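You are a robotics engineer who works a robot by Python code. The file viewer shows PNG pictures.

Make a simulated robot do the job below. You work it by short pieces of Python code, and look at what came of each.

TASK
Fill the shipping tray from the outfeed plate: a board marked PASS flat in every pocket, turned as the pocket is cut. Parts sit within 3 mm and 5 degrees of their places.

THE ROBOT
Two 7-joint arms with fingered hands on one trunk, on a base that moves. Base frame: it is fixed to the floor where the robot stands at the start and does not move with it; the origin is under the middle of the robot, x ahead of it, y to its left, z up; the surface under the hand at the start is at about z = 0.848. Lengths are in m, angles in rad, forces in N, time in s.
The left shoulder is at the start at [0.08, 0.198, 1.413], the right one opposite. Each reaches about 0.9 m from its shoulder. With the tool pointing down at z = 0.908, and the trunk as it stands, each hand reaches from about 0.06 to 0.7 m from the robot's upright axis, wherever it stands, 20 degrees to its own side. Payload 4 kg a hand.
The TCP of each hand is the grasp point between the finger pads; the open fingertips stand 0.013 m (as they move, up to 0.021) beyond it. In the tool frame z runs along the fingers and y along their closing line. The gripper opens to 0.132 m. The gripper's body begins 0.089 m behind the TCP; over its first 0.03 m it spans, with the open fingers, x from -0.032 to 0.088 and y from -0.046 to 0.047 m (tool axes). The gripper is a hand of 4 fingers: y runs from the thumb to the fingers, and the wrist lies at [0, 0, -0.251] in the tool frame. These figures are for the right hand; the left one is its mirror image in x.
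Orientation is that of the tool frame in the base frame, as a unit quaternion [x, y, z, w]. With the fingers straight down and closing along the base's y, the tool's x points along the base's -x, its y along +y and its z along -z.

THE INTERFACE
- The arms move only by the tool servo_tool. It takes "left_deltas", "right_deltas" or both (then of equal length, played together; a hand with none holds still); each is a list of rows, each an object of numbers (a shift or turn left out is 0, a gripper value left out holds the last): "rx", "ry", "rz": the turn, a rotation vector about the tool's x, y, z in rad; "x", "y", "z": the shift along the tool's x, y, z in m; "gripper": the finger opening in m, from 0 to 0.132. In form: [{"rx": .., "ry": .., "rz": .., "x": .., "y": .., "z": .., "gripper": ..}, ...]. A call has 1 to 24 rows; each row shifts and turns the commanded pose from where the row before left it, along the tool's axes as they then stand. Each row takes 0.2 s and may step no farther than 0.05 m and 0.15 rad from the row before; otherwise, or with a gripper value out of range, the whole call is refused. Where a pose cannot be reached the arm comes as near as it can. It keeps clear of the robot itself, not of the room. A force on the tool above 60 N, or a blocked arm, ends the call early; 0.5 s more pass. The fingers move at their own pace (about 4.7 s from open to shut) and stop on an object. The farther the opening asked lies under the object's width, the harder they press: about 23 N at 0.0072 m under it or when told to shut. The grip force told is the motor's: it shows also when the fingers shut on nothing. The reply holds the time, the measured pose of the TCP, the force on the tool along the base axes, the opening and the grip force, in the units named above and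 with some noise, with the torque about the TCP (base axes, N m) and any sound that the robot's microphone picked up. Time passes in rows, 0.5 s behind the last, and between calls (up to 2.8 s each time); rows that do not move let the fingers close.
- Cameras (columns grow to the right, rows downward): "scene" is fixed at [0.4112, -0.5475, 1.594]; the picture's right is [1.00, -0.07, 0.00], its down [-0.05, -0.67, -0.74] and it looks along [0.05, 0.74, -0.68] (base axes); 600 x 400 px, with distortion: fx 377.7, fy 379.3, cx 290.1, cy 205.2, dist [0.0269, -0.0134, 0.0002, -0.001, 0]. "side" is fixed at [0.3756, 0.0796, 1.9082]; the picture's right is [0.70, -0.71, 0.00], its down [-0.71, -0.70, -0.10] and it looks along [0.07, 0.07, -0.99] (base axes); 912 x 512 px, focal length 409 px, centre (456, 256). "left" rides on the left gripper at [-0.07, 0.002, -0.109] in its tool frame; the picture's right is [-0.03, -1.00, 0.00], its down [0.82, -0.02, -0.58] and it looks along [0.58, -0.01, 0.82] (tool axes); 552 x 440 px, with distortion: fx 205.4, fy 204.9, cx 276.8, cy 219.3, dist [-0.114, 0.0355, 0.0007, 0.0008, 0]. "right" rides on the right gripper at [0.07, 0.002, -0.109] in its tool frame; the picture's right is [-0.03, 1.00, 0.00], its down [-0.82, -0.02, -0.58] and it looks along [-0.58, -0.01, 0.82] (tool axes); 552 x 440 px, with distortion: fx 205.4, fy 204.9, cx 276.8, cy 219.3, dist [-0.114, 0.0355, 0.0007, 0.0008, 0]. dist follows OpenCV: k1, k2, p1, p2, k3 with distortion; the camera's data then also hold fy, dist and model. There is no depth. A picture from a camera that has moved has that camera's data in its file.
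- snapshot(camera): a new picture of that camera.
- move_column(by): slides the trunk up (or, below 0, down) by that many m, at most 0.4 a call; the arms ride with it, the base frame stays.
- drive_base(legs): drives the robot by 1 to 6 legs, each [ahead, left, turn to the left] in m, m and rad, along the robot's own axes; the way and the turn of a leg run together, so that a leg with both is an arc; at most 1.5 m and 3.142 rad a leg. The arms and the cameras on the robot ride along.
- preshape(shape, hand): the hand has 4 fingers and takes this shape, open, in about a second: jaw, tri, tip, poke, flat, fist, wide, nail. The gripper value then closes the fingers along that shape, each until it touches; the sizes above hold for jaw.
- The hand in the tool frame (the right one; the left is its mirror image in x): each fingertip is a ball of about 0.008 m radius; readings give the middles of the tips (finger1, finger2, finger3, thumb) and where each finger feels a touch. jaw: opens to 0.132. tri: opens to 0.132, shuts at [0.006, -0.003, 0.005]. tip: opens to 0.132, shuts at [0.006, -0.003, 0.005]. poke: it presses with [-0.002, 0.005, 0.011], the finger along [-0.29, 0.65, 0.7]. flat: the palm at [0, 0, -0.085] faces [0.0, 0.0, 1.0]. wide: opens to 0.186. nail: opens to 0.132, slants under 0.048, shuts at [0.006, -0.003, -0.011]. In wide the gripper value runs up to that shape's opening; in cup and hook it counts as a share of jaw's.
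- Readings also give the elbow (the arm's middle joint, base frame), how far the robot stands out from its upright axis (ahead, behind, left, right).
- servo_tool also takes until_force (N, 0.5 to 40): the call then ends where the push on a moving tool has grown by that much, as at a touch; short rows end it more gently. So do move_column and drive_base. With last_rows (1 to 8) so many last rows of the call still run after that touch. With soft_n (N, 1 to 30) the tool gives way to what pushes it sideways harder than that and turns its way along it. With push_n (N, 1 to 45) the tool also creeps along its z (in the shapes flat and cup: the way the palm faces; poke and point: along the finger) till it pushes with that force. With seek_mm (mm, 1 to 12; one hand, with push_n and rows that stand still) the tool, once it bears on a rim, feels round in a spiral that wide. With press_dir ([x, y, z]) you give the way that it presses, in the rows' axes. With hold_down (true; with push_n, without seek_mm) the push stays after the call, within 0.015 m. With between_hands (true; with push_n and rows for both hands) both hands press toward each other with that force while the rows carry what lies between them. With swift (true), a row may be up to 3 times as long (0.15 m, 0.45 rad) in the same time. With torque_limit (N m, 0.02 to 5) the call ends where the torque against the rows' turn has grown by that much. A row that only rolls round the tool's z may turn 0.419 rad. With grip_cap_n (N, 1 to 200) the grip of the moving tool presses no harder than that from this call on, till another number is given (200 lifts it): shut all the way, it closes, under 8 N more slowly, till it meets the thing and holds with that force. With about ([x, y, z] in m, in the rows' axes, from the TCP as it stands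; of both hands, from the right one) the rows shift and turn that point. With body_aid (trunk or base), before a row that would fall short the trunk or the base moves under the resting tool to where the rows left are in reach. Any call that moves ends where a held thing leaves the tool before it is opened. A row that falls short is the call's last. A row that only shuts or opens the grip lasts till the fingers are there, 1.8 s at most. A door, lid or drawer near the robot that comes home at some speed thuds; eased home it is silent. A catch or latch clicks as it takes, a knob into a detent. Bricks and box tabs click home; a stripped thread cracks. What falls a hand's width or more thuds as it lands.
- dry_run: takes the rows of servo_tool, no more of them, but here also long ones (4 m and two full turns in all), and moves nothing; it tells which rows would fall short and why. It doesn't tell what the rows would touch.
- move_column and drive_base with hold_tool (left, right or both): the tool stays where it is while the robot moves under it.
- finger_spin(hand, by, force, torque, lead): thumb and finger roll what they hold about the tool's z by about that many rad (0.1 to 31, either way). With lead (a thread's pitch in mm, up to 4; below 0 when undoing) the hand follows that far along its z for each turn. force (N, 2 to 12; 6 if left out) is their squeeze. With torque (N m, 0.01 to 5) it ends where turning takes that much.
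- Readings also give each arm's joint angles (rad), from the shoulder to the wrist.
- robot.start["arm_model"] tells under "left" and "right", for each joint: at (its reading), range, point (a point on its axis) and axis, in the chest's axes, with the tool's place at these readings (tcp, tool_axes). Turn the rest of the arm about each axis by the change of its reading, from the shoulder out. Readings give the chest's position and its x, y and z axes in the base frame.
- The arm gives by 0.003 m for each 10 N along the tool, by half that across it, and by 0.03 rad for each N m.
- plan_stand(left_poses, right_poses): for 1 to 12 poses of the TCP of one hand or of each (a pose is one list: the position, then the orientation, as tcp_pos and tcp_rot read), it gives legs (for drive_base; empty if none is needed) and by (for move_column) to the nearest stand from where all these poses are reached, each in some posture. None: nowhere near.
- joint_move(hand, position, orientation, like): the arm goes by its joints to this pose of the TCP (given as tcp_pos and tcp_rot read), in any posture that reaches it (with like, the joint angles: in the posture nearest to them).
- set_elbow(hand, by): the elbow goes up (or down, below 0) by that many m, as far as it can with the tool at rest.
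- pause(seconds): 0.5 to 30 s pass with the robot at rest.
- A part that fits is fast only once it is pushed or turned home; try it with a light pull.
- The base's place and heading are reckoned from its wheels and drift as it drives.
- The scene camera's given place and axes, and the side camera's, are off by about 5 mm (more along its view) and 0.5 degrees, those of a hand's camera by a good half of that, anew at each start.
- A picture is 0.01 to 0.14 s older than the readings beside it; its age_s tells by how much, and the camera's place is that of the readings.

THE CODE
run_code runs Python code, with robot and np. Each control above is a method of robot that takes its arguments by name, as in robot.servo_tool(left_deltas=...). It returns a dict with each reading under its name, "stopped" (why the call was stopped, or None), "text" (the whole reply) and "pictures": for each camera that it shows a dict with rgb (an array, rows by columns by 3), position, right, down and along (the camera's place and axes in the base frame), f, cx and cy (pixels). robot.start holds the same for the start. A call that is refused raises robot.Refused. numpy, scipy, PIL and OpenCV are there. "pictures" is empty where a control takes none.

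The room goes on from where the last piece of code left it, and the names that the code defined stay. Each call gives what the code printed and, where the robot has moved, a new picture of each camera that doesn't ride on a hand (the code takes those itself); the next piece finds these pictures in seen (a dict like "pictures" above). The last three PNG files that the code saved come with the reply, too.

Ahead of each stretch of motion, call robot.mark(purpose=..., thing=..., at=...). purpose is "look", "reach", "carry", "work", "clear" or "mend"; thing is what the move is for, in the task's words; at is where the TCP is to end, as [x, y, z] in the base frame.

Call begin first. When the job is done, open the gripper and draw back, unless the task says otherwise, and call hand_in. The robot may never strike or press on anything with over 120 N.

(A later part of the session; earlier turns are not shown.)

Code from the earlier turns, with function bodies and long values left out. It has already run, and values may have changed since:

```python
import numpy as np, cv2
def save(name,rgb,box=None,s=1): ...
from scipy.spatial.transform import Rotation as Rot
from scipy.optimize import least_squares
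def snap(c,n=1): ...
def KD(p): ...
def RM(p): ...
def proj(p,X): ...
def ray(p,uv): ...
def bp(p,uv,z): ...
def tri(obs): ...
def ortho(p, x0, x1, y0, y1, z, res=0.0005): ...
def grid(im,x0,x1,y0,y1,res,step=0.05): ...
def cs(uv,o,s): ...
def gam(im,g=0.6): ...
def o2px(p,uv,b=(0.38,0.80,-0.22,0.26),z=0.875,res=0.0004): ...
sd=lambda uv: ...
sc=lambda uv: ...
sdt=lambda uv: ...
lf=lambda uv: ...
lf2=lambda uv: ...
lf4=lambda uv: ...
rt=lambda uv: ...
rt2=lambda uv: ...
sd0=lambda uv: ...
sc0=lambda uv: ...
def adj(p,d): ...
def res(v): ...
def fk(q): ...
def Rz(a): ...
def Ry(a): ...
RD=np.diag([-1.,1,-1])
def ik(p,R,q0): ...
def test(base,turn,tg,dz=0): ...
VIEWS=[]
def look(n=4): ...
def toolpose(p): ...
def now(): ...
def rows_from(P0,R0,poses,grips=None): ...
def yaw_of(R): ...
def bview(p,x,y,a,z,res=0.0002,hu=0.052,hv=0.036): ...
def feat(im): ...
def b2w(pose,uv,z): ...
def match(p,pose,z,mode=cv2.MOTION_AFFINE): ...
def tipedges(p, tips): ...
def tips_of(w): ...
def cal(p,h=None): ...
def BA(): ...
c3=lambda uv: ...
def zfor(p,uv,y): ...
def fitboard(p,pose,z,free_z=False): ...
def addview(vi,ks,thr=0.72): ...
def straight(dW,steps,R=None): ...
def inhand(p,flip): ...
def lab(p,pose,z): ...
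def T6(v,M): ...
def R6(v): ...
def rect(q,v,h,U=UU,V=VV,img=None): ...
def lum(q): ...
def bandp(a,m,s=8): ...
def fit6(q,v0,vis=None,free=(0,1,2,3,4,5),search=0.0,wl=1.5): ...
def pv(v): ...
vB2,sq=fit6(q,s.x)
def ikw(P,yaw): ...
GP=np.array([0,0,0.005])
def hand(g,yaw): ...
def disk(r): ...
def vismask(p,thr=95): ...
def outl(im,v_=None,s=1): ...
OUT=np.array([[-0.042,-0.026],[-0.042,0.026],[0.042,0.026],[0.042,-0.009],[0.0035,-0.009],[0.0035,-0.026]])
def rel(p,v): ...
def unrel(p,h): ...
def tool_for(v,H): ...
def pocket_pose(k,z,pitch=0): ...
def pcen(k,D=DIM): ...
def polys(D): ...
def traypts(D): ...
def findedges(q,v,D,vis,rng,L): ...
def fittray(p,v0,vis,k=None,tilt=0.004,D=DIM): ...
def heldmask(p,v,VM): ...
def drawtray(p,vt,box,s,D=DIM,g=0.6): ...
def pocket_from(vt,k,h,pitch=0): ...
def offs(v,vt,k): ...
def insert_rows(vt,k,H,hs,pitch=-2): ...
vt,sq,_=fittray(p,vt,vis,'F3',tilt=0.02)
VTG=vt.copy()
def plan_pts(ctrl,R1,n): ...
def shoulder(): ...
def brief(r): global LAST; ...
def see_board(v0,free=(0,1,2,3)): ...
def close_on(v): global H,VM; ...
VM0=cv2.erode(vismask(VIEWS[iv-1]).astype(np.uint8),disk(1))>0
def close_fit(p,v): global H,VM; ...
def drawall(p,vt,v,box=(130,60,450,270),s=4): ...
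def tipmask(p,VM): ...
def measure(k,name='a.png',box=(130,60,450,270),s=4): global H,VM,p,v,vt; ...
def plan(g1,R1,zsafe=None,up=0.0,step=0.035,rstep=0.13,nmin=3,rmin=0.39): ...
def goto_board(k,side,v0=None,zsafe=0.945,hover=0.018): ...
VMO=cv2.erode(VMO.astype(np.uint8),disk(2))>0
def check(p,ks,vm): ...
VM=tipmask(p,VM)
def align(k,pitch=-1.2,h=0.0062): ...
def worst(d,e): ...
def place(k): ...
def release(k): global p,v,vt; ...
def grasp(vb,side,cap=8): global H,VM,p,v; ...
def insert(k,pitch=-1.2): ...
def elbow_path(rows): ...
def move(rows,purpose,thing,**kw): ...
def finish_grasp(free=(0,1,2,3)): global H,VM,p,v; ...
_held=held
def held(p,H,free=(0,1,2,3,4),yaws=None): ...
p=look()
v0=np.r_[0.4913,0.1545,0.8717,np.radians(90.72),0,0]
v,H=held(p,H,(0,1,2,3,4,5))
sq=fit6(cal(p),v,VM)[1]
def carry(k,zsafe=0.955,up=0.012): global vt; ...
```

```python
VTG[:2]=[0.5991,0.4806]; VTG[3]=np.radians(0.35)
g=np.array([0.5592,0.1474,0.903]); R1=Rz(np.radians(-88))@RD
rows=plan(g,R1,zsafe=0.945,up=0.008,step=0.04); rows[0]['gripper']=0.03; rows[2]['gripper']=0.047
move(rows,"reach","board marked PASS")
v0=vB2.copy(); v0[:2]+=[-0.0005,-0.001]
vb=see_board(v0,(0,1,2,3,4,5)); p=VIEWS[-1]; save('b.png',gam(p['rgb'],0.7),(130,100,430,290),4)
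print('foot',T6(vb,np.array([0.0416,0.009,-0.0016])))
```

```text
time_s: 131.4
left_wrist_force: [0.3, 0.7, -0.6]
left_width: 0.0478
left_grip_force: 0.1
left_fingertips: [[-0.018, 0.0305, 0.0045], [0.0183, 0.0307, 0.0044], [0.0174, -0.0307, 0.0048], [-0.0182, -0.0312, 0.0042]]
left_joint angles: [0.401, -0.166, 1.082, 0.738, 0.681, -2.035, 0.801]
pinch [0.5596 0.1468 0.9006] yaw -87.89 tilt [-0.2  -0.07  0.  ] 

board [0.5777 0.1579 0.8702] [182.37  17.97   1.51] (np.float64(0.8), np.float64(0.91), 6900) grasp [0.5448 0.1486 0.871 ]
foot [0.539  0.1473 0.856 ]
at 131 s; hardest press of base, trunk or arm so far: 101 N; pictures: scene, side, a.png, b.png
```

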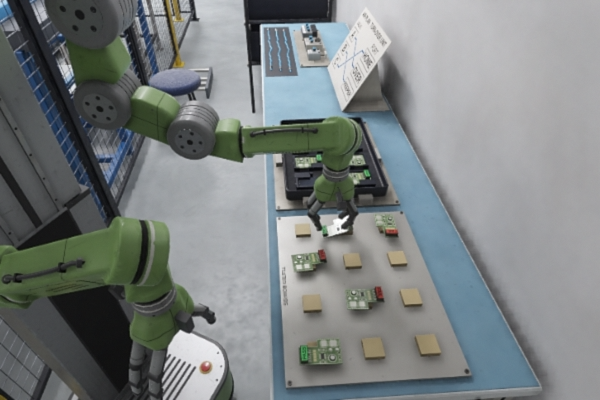

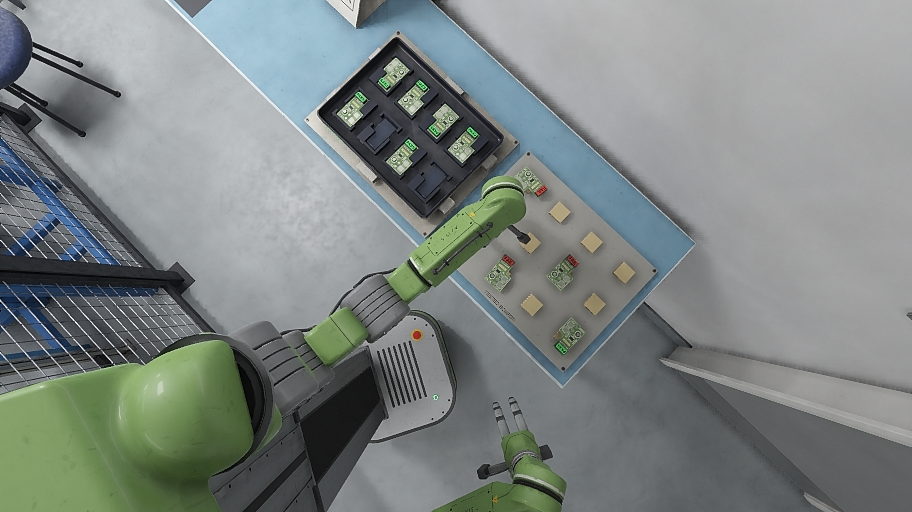

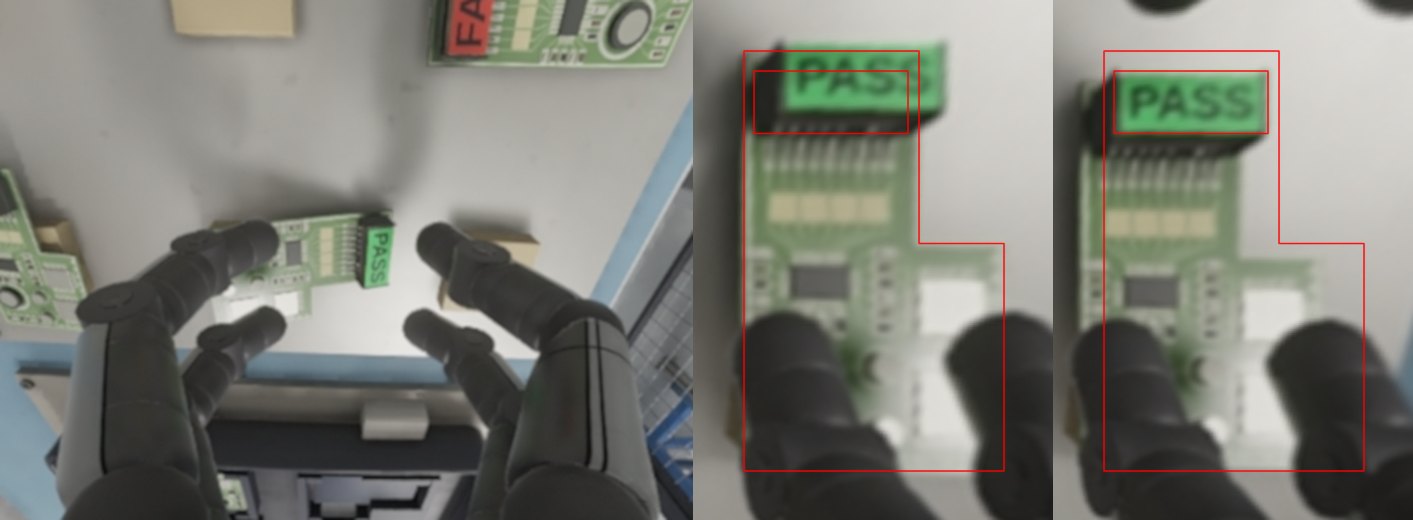

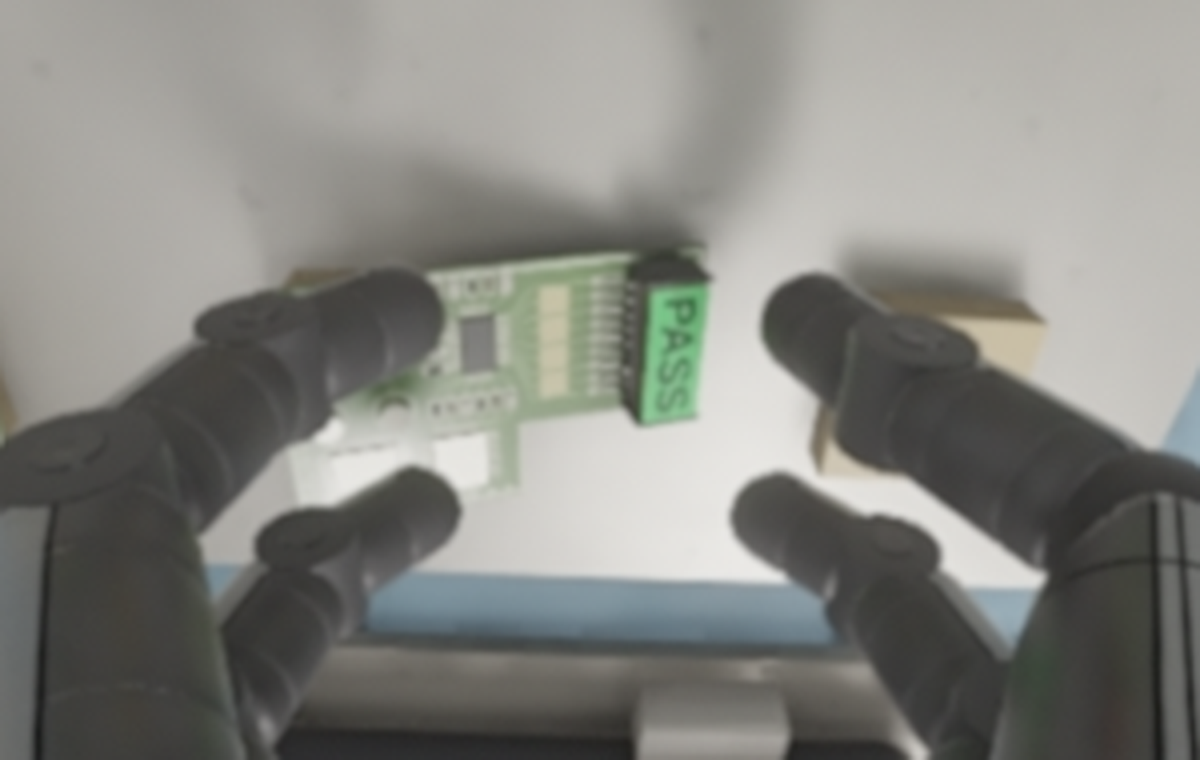

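```python
VMW=vismask(p); P0,R0=now()
poses=[(np.array([0.5603,0.149,z])-R0@GP,R0) for z in [0.897,0.891,0.887,0.8855,0.8843,0.8833,0.8823,0.8813,0.8803,0.8793]]
move(rows_from(P0,R0,poses),"mend","board marked PASS",until_force=1.8)
p=look(); save('b.png',gam(p['rgb'],0.7),(130,100,430,290),4)
best=None
for pt in [0,4,8,12]:
    w,sq=fit6(cal(p),np.r_[0.578,0.1579,0.872-0.005*np.sin(np.radians(pt)),vb[3],np.radians(pt),0],VMW,search=0.003)
    if best is None or sum(sq[:2])>sum(best[1][:2]): best=(w,sq)
v=best[0]; P,R=toolpose(p); print(pv(v),best[1],R6(v).T@(P+R@GP-v[:3]))
```

```text
time_s: 134.1
left_wrist_force: [0.9, -0.7, 0.3]
left_width: 0.0478
left_grip_force: 0.0
left_fingertips: [[-0.018, 0.0305, 0.0045], [0.0183, 0.0307, 0.0044], [0.0174, -0.0307, 0.0048], [-0.0182, -0.0312, 0.0042]]
left_joint angles: [0.407, -0.147, 1.03, 0.731, 0.649, -1.974, 0.763]
stopped in row 10 (left hand): the force on the tool changed by as much as was asked; the commanded pose now lies on the row's line, as far along as the tool got
pinch [0.5593 0.1489 0.8835] yaw -87.82 tilt [-0.21  0.03 -0.  ] 

[0.5752 0.1577 0.8725] [183.33   0.04   0.58] (np.float64(0.77), np.float64(0.95), 7036) [0.0163 0.008  0.0109]
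at 134 s; hardest press of base, trunk or arm so far: 101 N; pictures: scene, side, b.png
```

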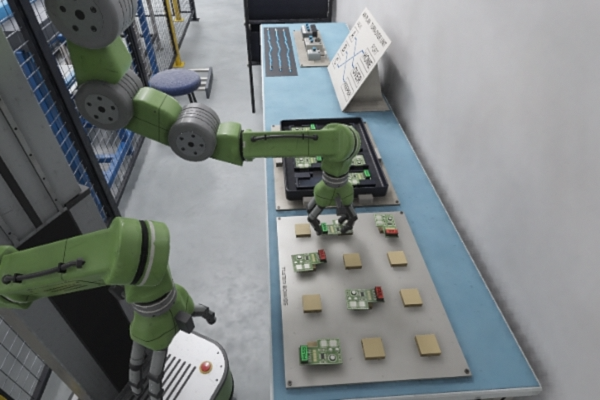

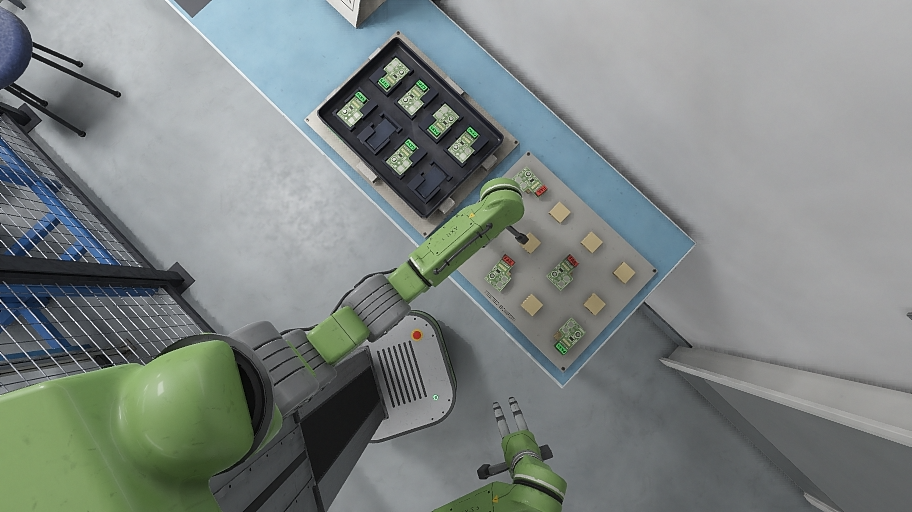

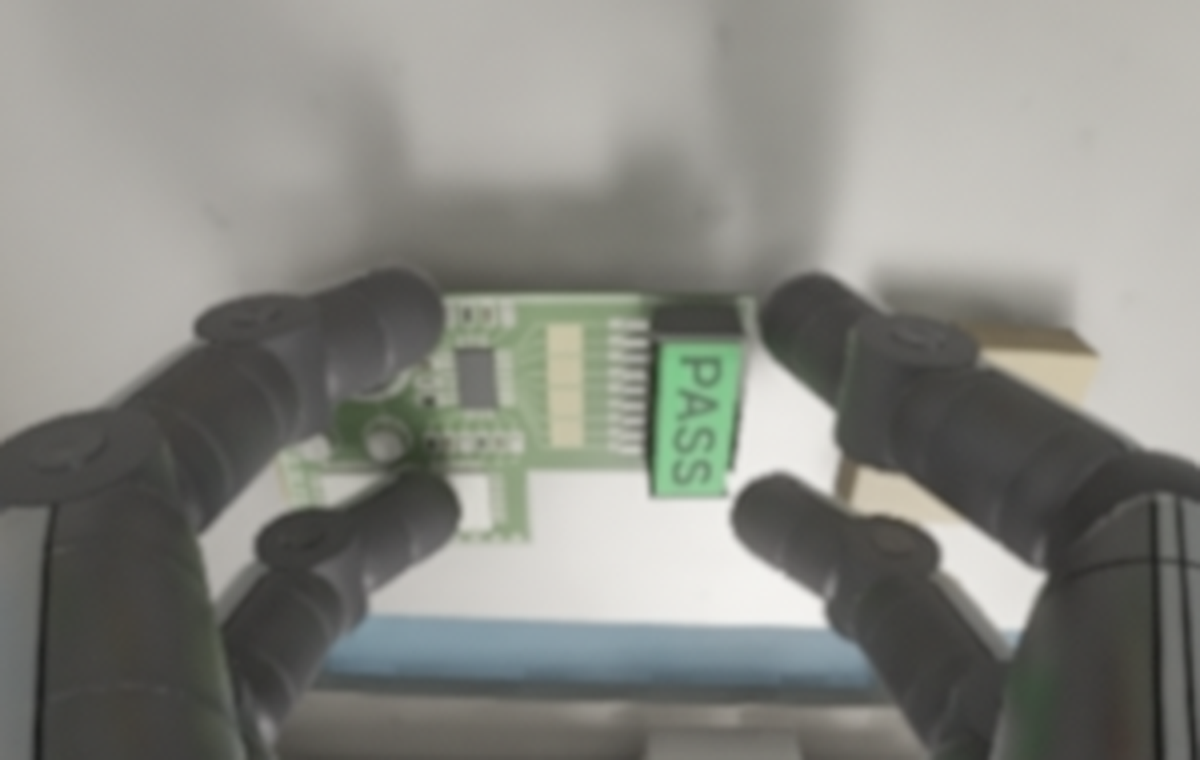

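```python
move([{'y':0.002,'gripper':0.044},{'y':0.0025,'gripper':0.040},{'y':0.0025,'gripper':0.036},{'y':0.0025,'gripper':0.032},{'y':0.002,'gripper':0.028},{'y':0.0015,'gripper':0.024}],"mend","board marked PASS")
p=look(); save('b.png',gam(p['rgb'],0.7),(130,100,430,290),4)
w=v.copy(); w[0]+=0.021; VM=tipmask(p,vismask(p)|VMO); v,_=held(p,rel(p,w),(0,1,2,3,4,5),yaws=[-3,0,3])
```

```text
time_s: 135.7
left_wrist_force: [-0.1, -0.5, 1.2]
left_width: 0.0194
left_grip_force: 2.8
left_fingertips: [[-0.0172, 0.0095, 0.0021], [0.0185, 0.0089, 0.0023], [0.0185, -0.0084, 0.0023], [-0.0179, -0.0156, 0.0034]]
left_touch: [-, -, -, [-0.0141, -0.0153, 0.0115]]
left_joint angles: [0.412, -0.077, 0.991, 0.688, 0.641, -1.96, 0.749]
pinch [0.5737 0.1504 0.884 ] yaw -87.88 tilt [-0.27 -0.07  0.  ] 

held [0.5981 0.1561 0.8668] [-179.56   -3.64    0.19] (np.float64(0.12), np.float64(0.05), 3307) pinch in board [0.0255 0.0055 0.0156]
at 136 s; hardest press of base, trunk or arm so far: 101 N; pictures: scene, side, b.png
```

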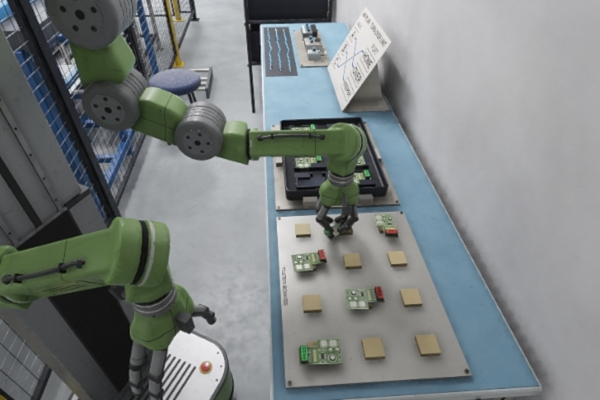

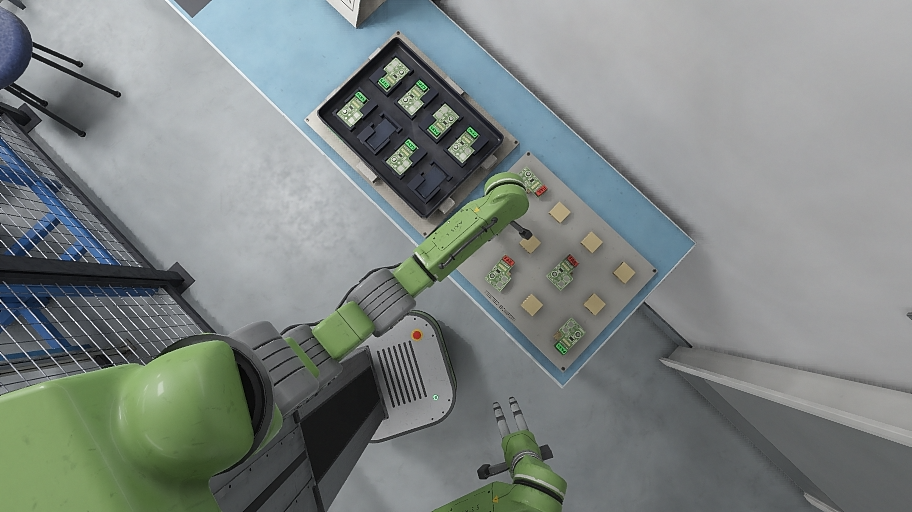

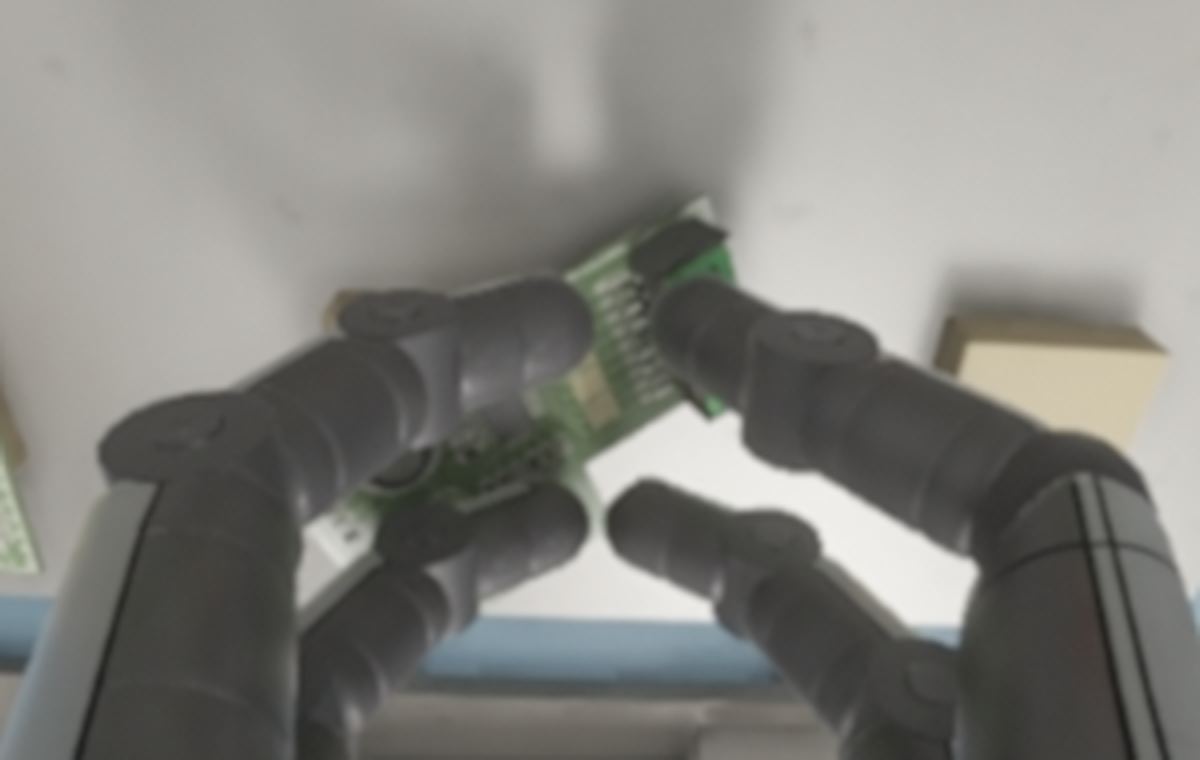

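```python
p=look(6); q=cal(p); save('a.png',gam(p['rgb'],0.6),(195,135,335,250),9)
save('b.png',gam(snap('scene',6)['rgb'],0.8),(305,195,375,250),14)
Mm=np.array([[0.0416,0.026,0],[0.0045,-0.009,0],[0.0255,0.024,0],[0.038,0.024,0],[0.038,0.024,0.011],[0.0255,-0.0068,0.011]])
U=cs([(706,196),(588,462),(628,258),(697,218),(728,237),(712,420)],(130,100),4)
s=least_squares(lambda v:(proj(q,T6(v,Mm))-U).ravel(),[0.58,0.15,0.87,3.6,0.2,0]); print(pv(s.x),np.abs(s.fun).max())
VM=tipmask(p,vismask(p)|VM0)
w,sq=fit6(q,s.x,VM); print(pv(w),sq); print(T6(w,np.c_[OUT,np.full(6,-0.0016)]))
save('c.png',drawall(p,VTG,w,(180,125,350,270),6))
```

```text
[0.5815 0.1601 0.8736] [207.35  22.32  10.19] 1.1337237119287806
[0.5818 0.1589 0.8757] [205.39  27.16   8.74] (np.float64(0.6), np.float64(0.73), 3066)
[[0.6069 0.199  0.89  ]
 [0.6257 0.1511 0.897 ]
 [0.5582 0.119  0.8587]
 [0.5456 0.1513 0.8539]
 [0.5765 0.166  0.8715]
 [0.5704 0.1817 0.8692]]
at 136 s; hardest press of base, trunk or arm so far: 101 N; pictures: a.png, b.png, c.png
```

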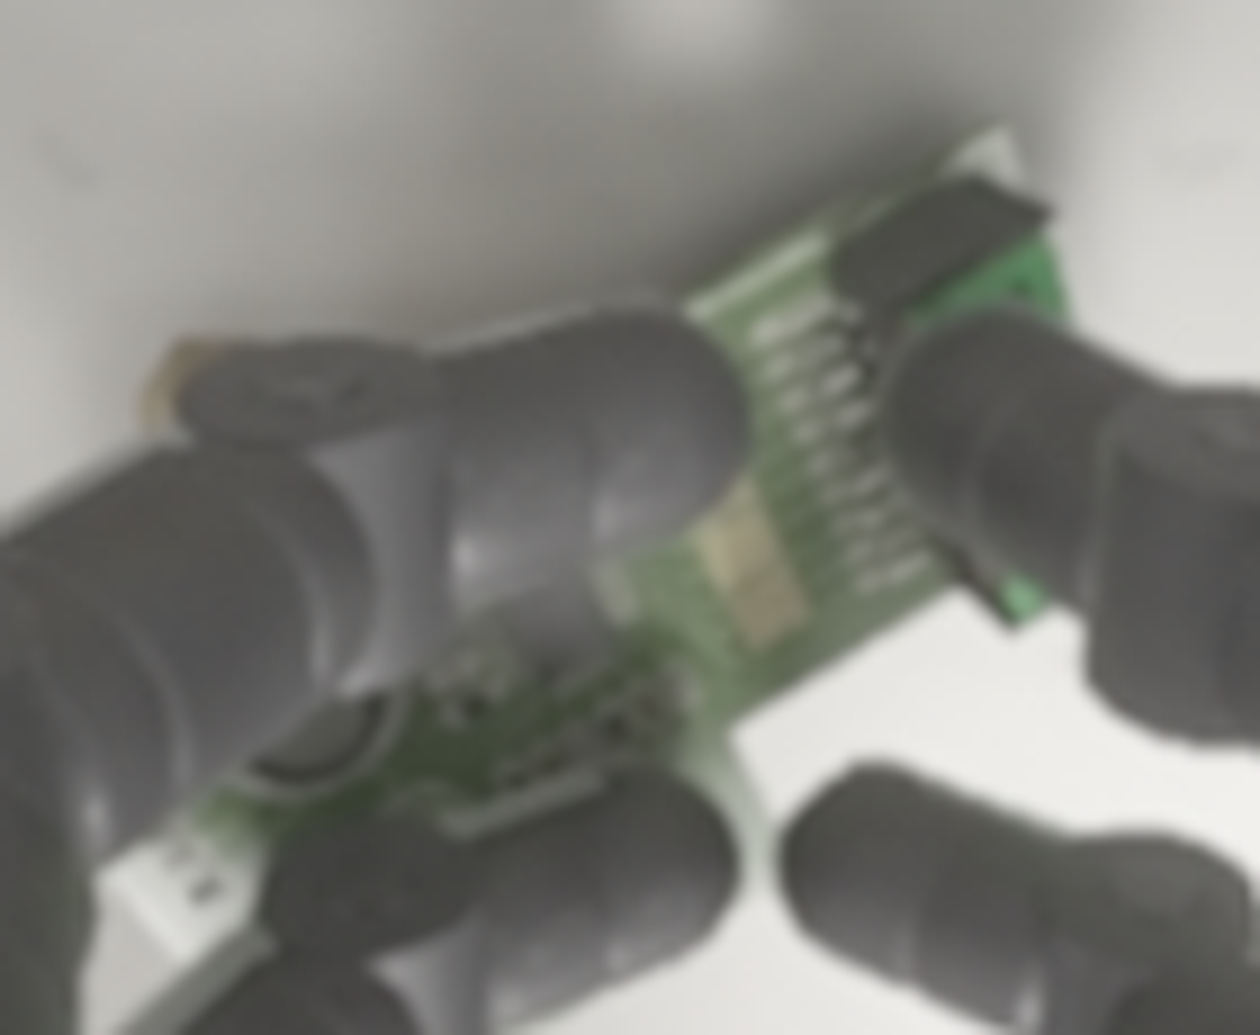

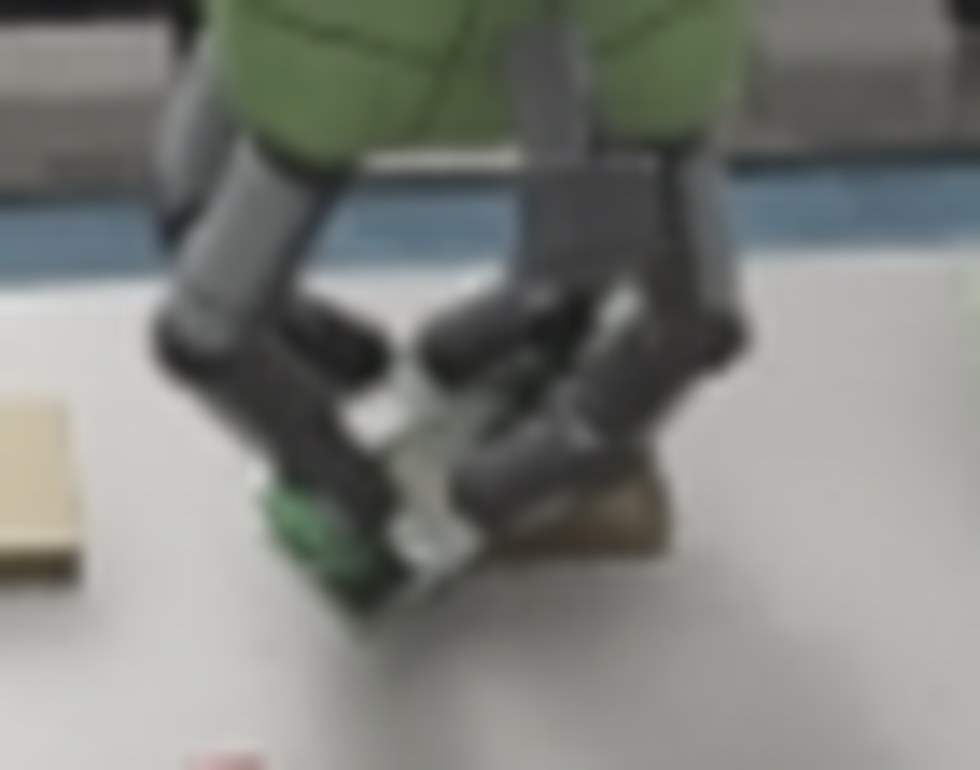

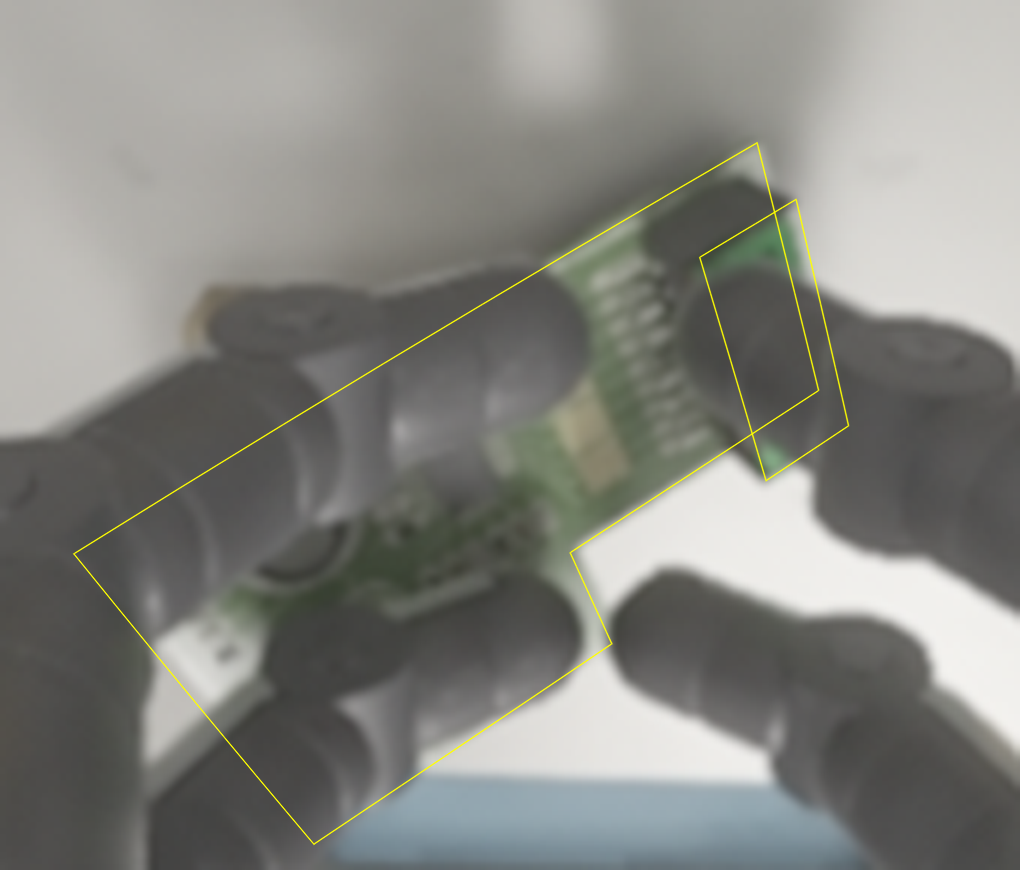

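```python
def flat_of(w,xe=0.582):
    # pose after tipping flat about the pad's edge
    R=R6(w); n=R[:,2]; ax=np.cross(n,[0,0,1]); Q=Rot.from_rotvec(ax/np.linalg.norm(ax)*np.arccos(n[2])).as_matrix()
    c=np.array([xe,w[1],0.8703]); o=c+Q@(w[:3]-c); return np.r_[o[:2],0.872,Rot.from_matrix(Q@R).as_euler('ZYX')[0],0,0]
wl=(w+s.x)/2; f=flat_of(wl); print(pv(f))
g=T6(f,np.array([0.0188,0.0086,0.034])); R1=R6(f)@Rz(np.pi/2)@RD
P0,R0=now(); g0=P0+R0@GP
rows,poses=plan_pts([g0+[0,0,0.02],g+[0,0,0.003],g],R1,7)
up=straight([0,0,0.012],[4,8])
P0b=P0+[0,0,0.012]; poses=[(P+[0,0,0.012*(1-(i+1)/7)**2],R) for i,(P,R) in enumerate(poses)]
rows=up+rows_from(P0b,R0,poses); rows[0]['gripper']=0.028; rows[2]['gripper']=0.0445
move(rows,"mend","board marked PASS")
vb=see_board(wl,(0,1,2,3,4,5)); p=VIEWS[-1]; save('b.png',gam(p['rgb'],0.7),(130,100,430,290),4)
```

```text
[0.5836 0.1597 0.872 ] [-155.71    0.      0.  ]
time_s: 137.8
left_wrist_force: [0.0, 0.3, 1.1]
left_width: 0.0451
left_grip_force: 0.0
left_fingertips: [[-0.0179, 0.0302, 0.0049], [0.0181, 0.0296, 0.0048], [0.0183, -0.03, 0.0053], [-0.0184, -0.0299, 0.0049]]
left_joint angles: [0.396, -0.136, 1.119, 0.653, 0.66, -1.998, 1.169]
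pinch [0.5696 0.143  0.9043] yaw -66.01 tilt [0.13 0.06 0.  ] 

board [0.5805 0.1602 0.8751] [204.15  22.9    2.9 ] (np.float64(0.32), np.float64(0.54), 6628) grasp [0.5533 0.1396 0.8732]
at 138 s; hardest press of base, trunk or arm so far: 101 N; pictures: scene, side, a.png, b.png
```

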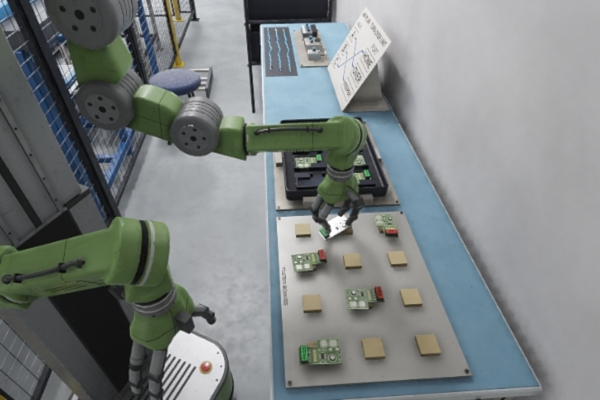

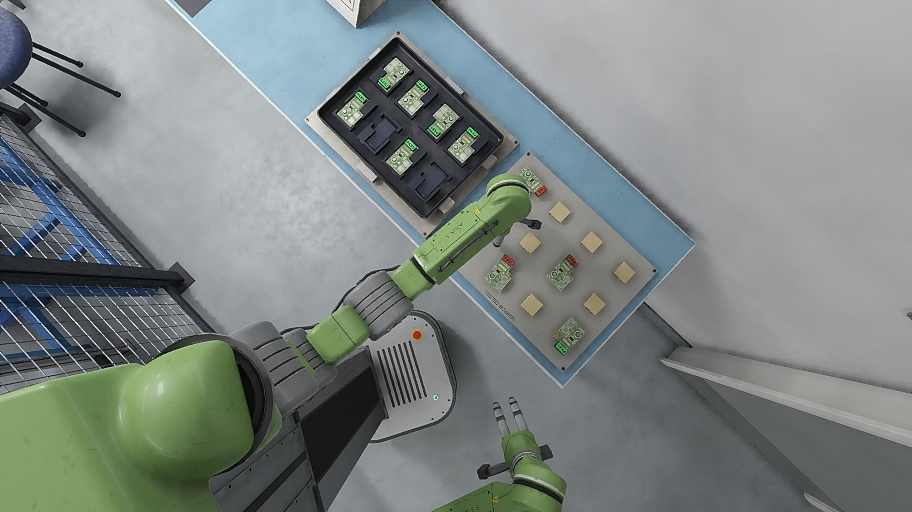

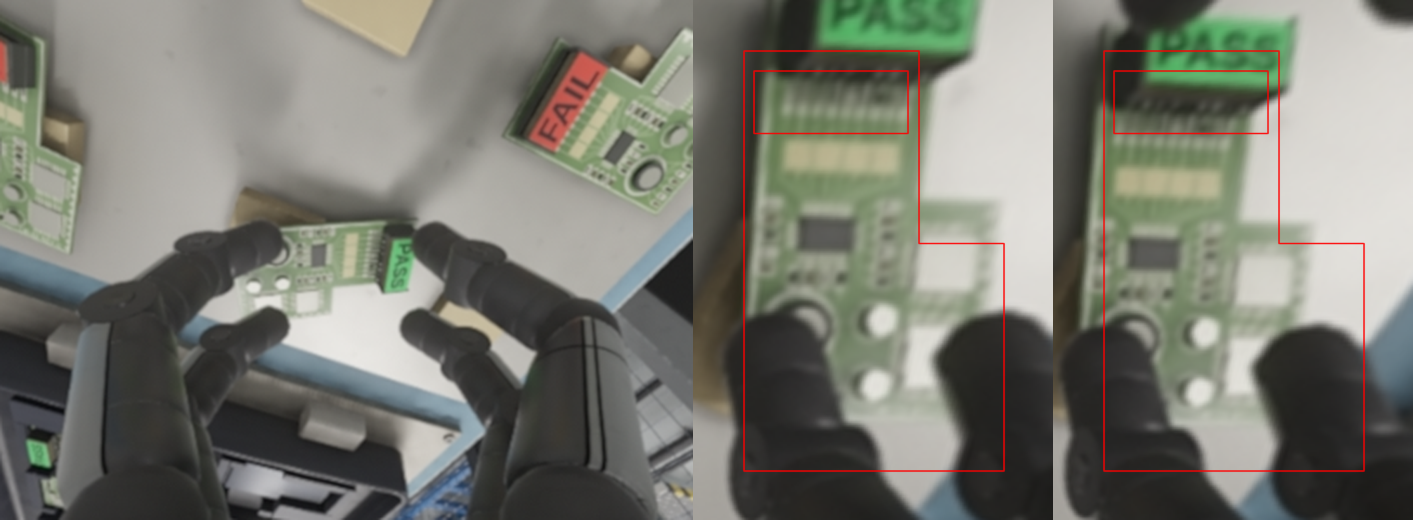

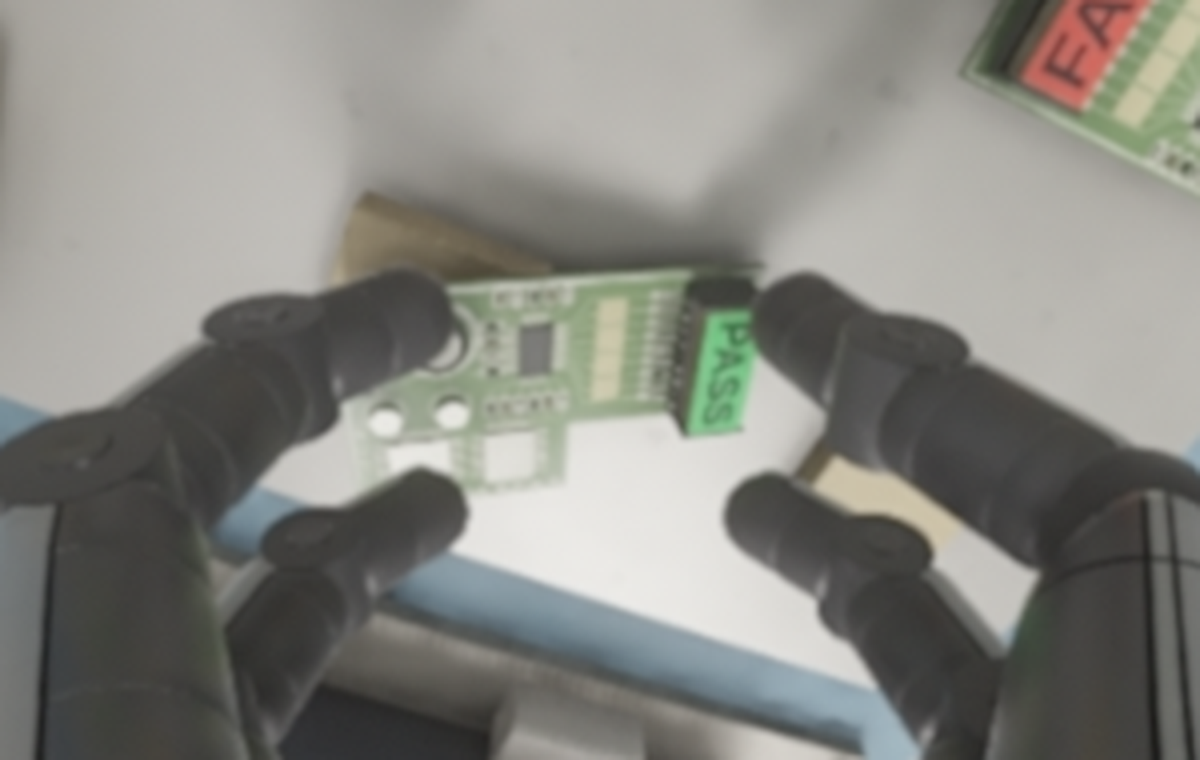

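```python
q=cal(p); VMW=vismask(p)|VMW&False
w0=vb.copy(); w0[:3]=T6(vb,np.array([0.009,-0.001,0])); w0[3]-=np.radians(3); w0[5]=np.radians(6); w0[4]=np.radians(20)
vb,sq=fit6(q,w0,VMW,(0,1,3),search=0.0045); vb,sq=fit6(q,vb,VMW); vb,sq=fit6(q,vb,VMW); print(pv(vb),sq)
print(T6(vb,np.c_[OUT,np.full(6,-0.0016)]))
print('pad',bp(q,cs([(357,213),(553,272)],(130,100),4),0.8705),bp(q,cs([(368,193)],(130,100),4),0.855))
f=flat_of(vb); print(pv(f))
for u in [-0.011,-0.015,-0.02,-0.025,-0.03,-0.035]: print(u,T6(f,np.array([[u,0.0245,0],[u,-0.008,0]]))[:,:2].round(4).tolist())
save('a.png',drawall(p,VTG,vb,(180,125,350,270),6))
save('b.png',np.hstack([outl(rect(cal(VIEWS[0]),np.r_[0.7101,0.1551,0.872,np.radians(-94.4),0,0],h),s=2) for h in [0,0.004,0.006,0.008]]))
```

```text
[0.5721 0.1584 0.8701] [202.95  14.96   6.58] (np.float64(0.85), np.float64(0.9), 8389)
[[0.6005 0.1983 0.8765]
 [0.6193 0.1502 0.8823]
 [0.5445 0.1185 0.8606]
 [0.5319 0.1509 0.8567]
 [0.5662 0.1654 0.8667]
 [0.5601 0.1812 0.8648]]
pad [[0.6194 0.1389 0.8705]
 [0.5827 0.1346 0.8705]] [[0.6206 0.1403 0.855 ]]
[0.5724 0.1584 0.872 ] [-157.92    0.      0.  ]
-0.011 [[0.5918, 0.1399], [0.5796, 0.17]]
-0.015 [[0.5955, 0.1414], [0.5833, 0.1715]]
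-0.02 [[0.6002, 0.1432], [0.588, 0.1734]]
-0.025 [[0.6048, 0.1451], [0.5926, 0.1752]]
-0.03 [[0.6094, 0.147], [0.5972, 0.1771]]
-0.035 [[0.6141, 0.1489], [0.6019, 0.179]]
at 138 s; hardest press of base, trunk or arm so far: 101 N; pictures: a.png, b.png
```

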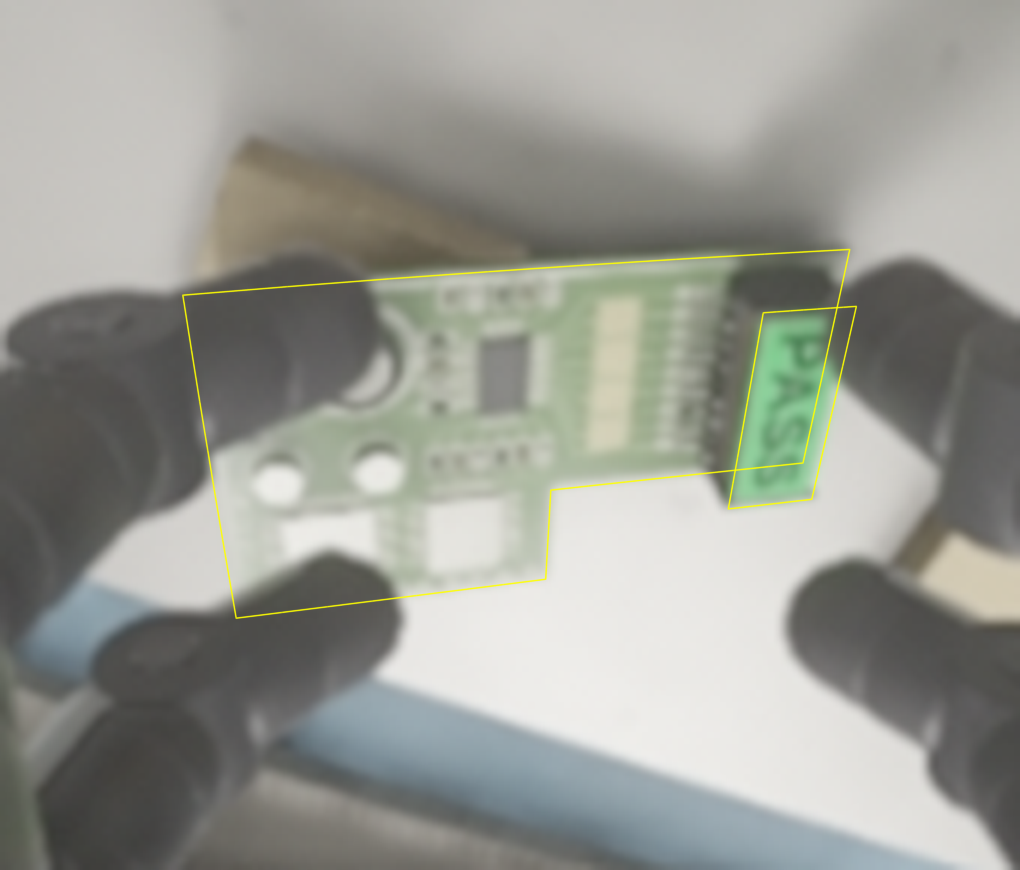

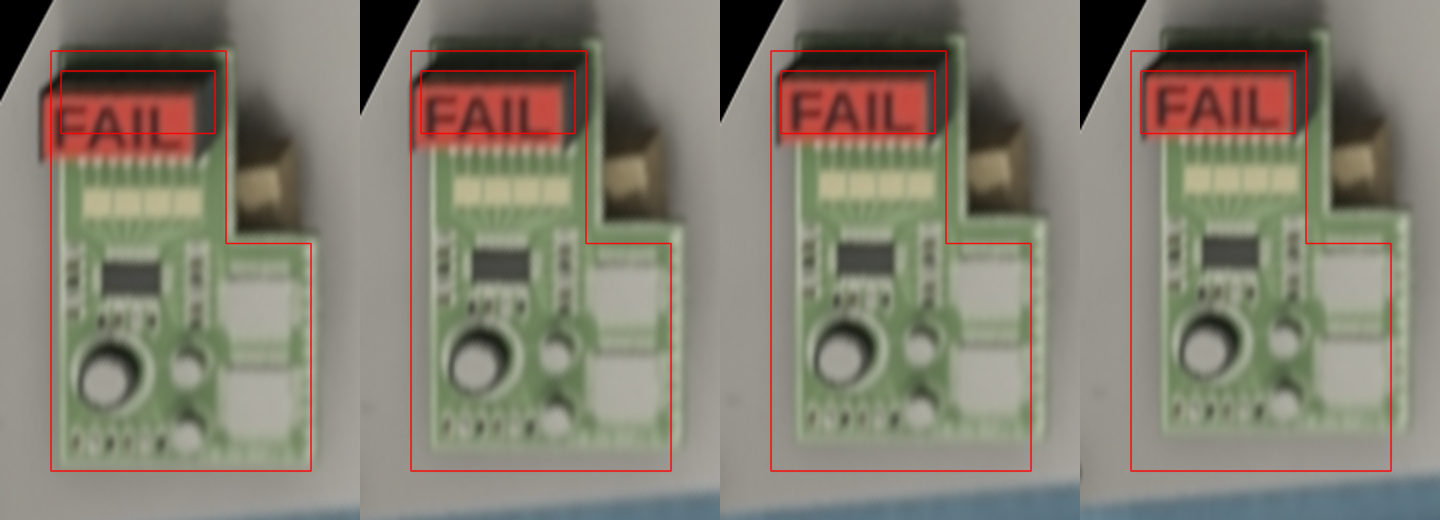

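```python
P0,R0=now(); R1=R6(f)@Rz(np.pi/2)@RD; gxy=T6(f,np.array([0.0165,0.008,0]))[:2]
poses=[(np.r_[gxy,z]-R1@GP,R1) for z in [0.901,0.894,0.889,0.887,0.8855,0.8843,0.8833,0.8823,0.8813,0.8803,0.8793,0.8783]]
rows=rows_from(P0,R0,poses); rows[0]['gripper']=0.049
move(rows,"mend","board marked PASS",until_force=1.8)
def refit(w,vm):
    global p,v
    p=look(); save('b.png',gam(p['rgb'],0.7),(130,100,430,290),4); best=None
    for pt in [0,4,8]:
      for dy in [-3,0,3]:
        w_=w.copy(); w_[4]=np.radians(pt); w_[3]+=np.radians(dy)
        w_,sq=fit6(cal(p),w_,vm,(0,1,3),search=0.0045); w_,sq=fit6(cal(p),w_,vm)
        if best is None or sum(sq[:2])>sum(best[1][:2]): best=(w_,sq)
    v=best[0]; P,R=toolpose(p); d=R6(v).T@(P+R@GP-v[:3]); print(pv(v),best[1],d); return d
VMW=cv2.erode(VMW.astype(np.uint8),disk(3))>0
refit(f,VMW)
```

```text
time_s: 140.7
left_wrist_force: [0.5, 0.1, 0.8]
left_width: 0.0498
left_grip_force: 0.1
left_fingertips: [[-0.018, 0.0322, 0.0054], [0.018, 0.0322, 0.0045], [0.0181, -0.0325, 0.0047], [-0.0178, -0.0318, 0.0052]]
left_joint angles: [0.396, -0.159, 1.08, 0.67, 0.63, -1.941, 1.105]
stopped in row 10 (left hand): the force on the tool changed by as much as was asked; the commanded pose now lies on the row's line, as far along as the tool got
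pinch [0.5613 0.1437 0.8839] yaw -68.00 tilt [0.04 0.05 0.  ] 

[0.5731 0.1582 0.8735] [-157.59   -0.12    0.53] (np.float64(0.71), np.float64(0.97), 5953) [0.0165 0.009  0.0102]
at 141 s; hardest press of base, trunk or arm so far: 101 N; pictures: scene, side, b.png
```

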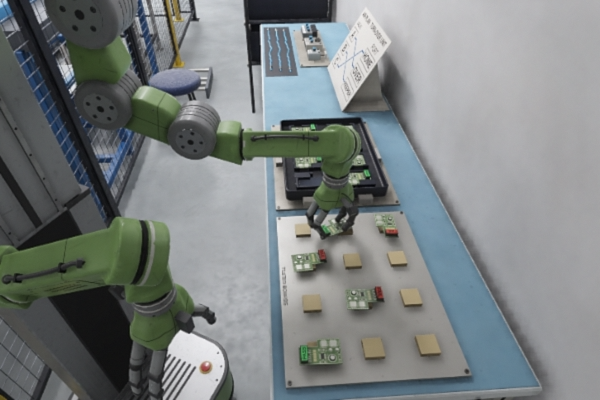

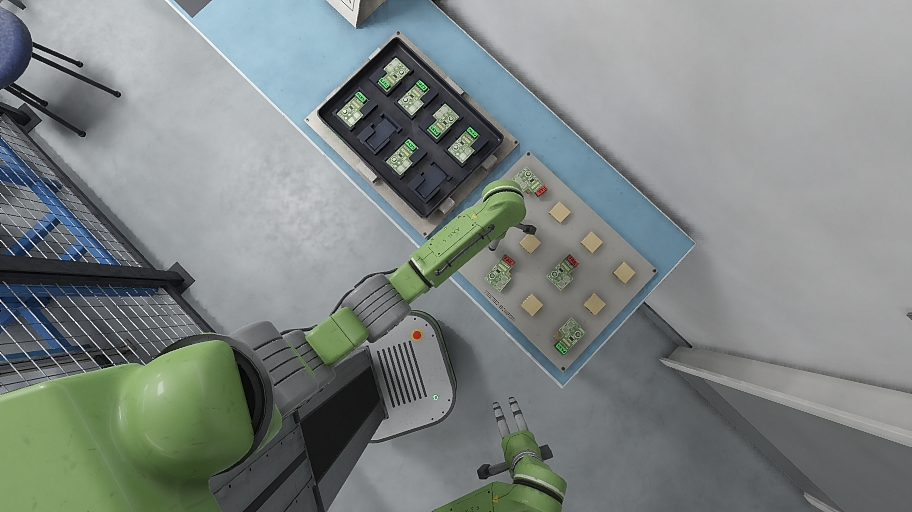

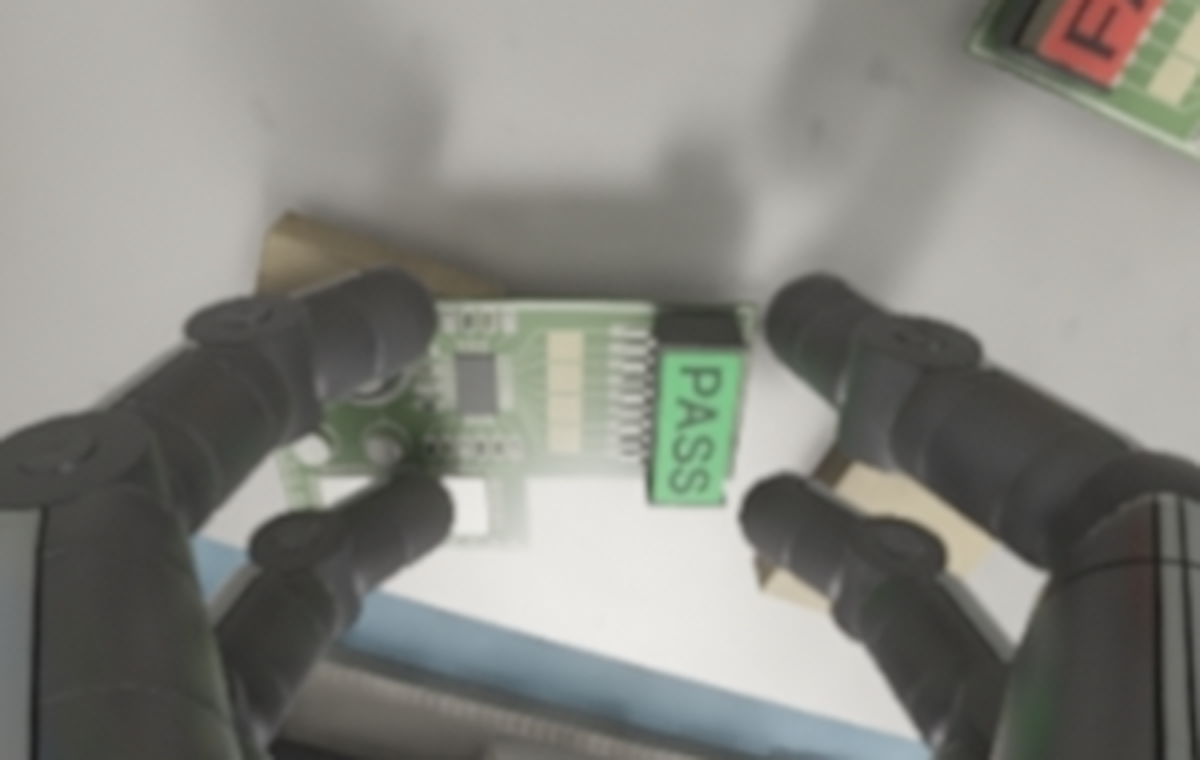

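```python
dirv=-R6(np.r_[v[:4],0,0])[:,0]
move(straight(dirv*0.014+[0,0,-0.0003],[2,3,3,3,3]),"mend","board marked PASS")
w=v.copy(); w[:3]+=dirv*0.012; d=refit(w,VMW)
```

```text
time_s: 142.1
left_wrist_force: [-0.3, -0.1, 3.2]
left_width: 0.0499
left_grip_force: 0.0
left_fingertips: [[-0.018, 0.0322, 0.0054], [0.018, 0.0322, 0.0045], [0.0181, -0.0325, 0.0047], [-0.0178, -0.0318, 0.0052]]
left_touch: [[-0.0157, 0.0323, 0.0141], [0.0183, 0.0323, 0.0134], -, -]
left_joint angles: [0.412, -0.098, 1.045, 0.637, 0.623, -1.927, 1.082]
pinch [0.5736 0.15   0.8838] yaw -67.91 tilt [0.08 0.02 0.  ] 

[0.5819 0.1634 0.8733] [-155.57    0.19    0.39] (np.float64(0.67), np.float64(0.95), 6538) [0.0131 0.0088 0.0105]
at 142 s; hardest press of base, trunk or arm so far: 101 N; pictures: scene, side, b.png
```

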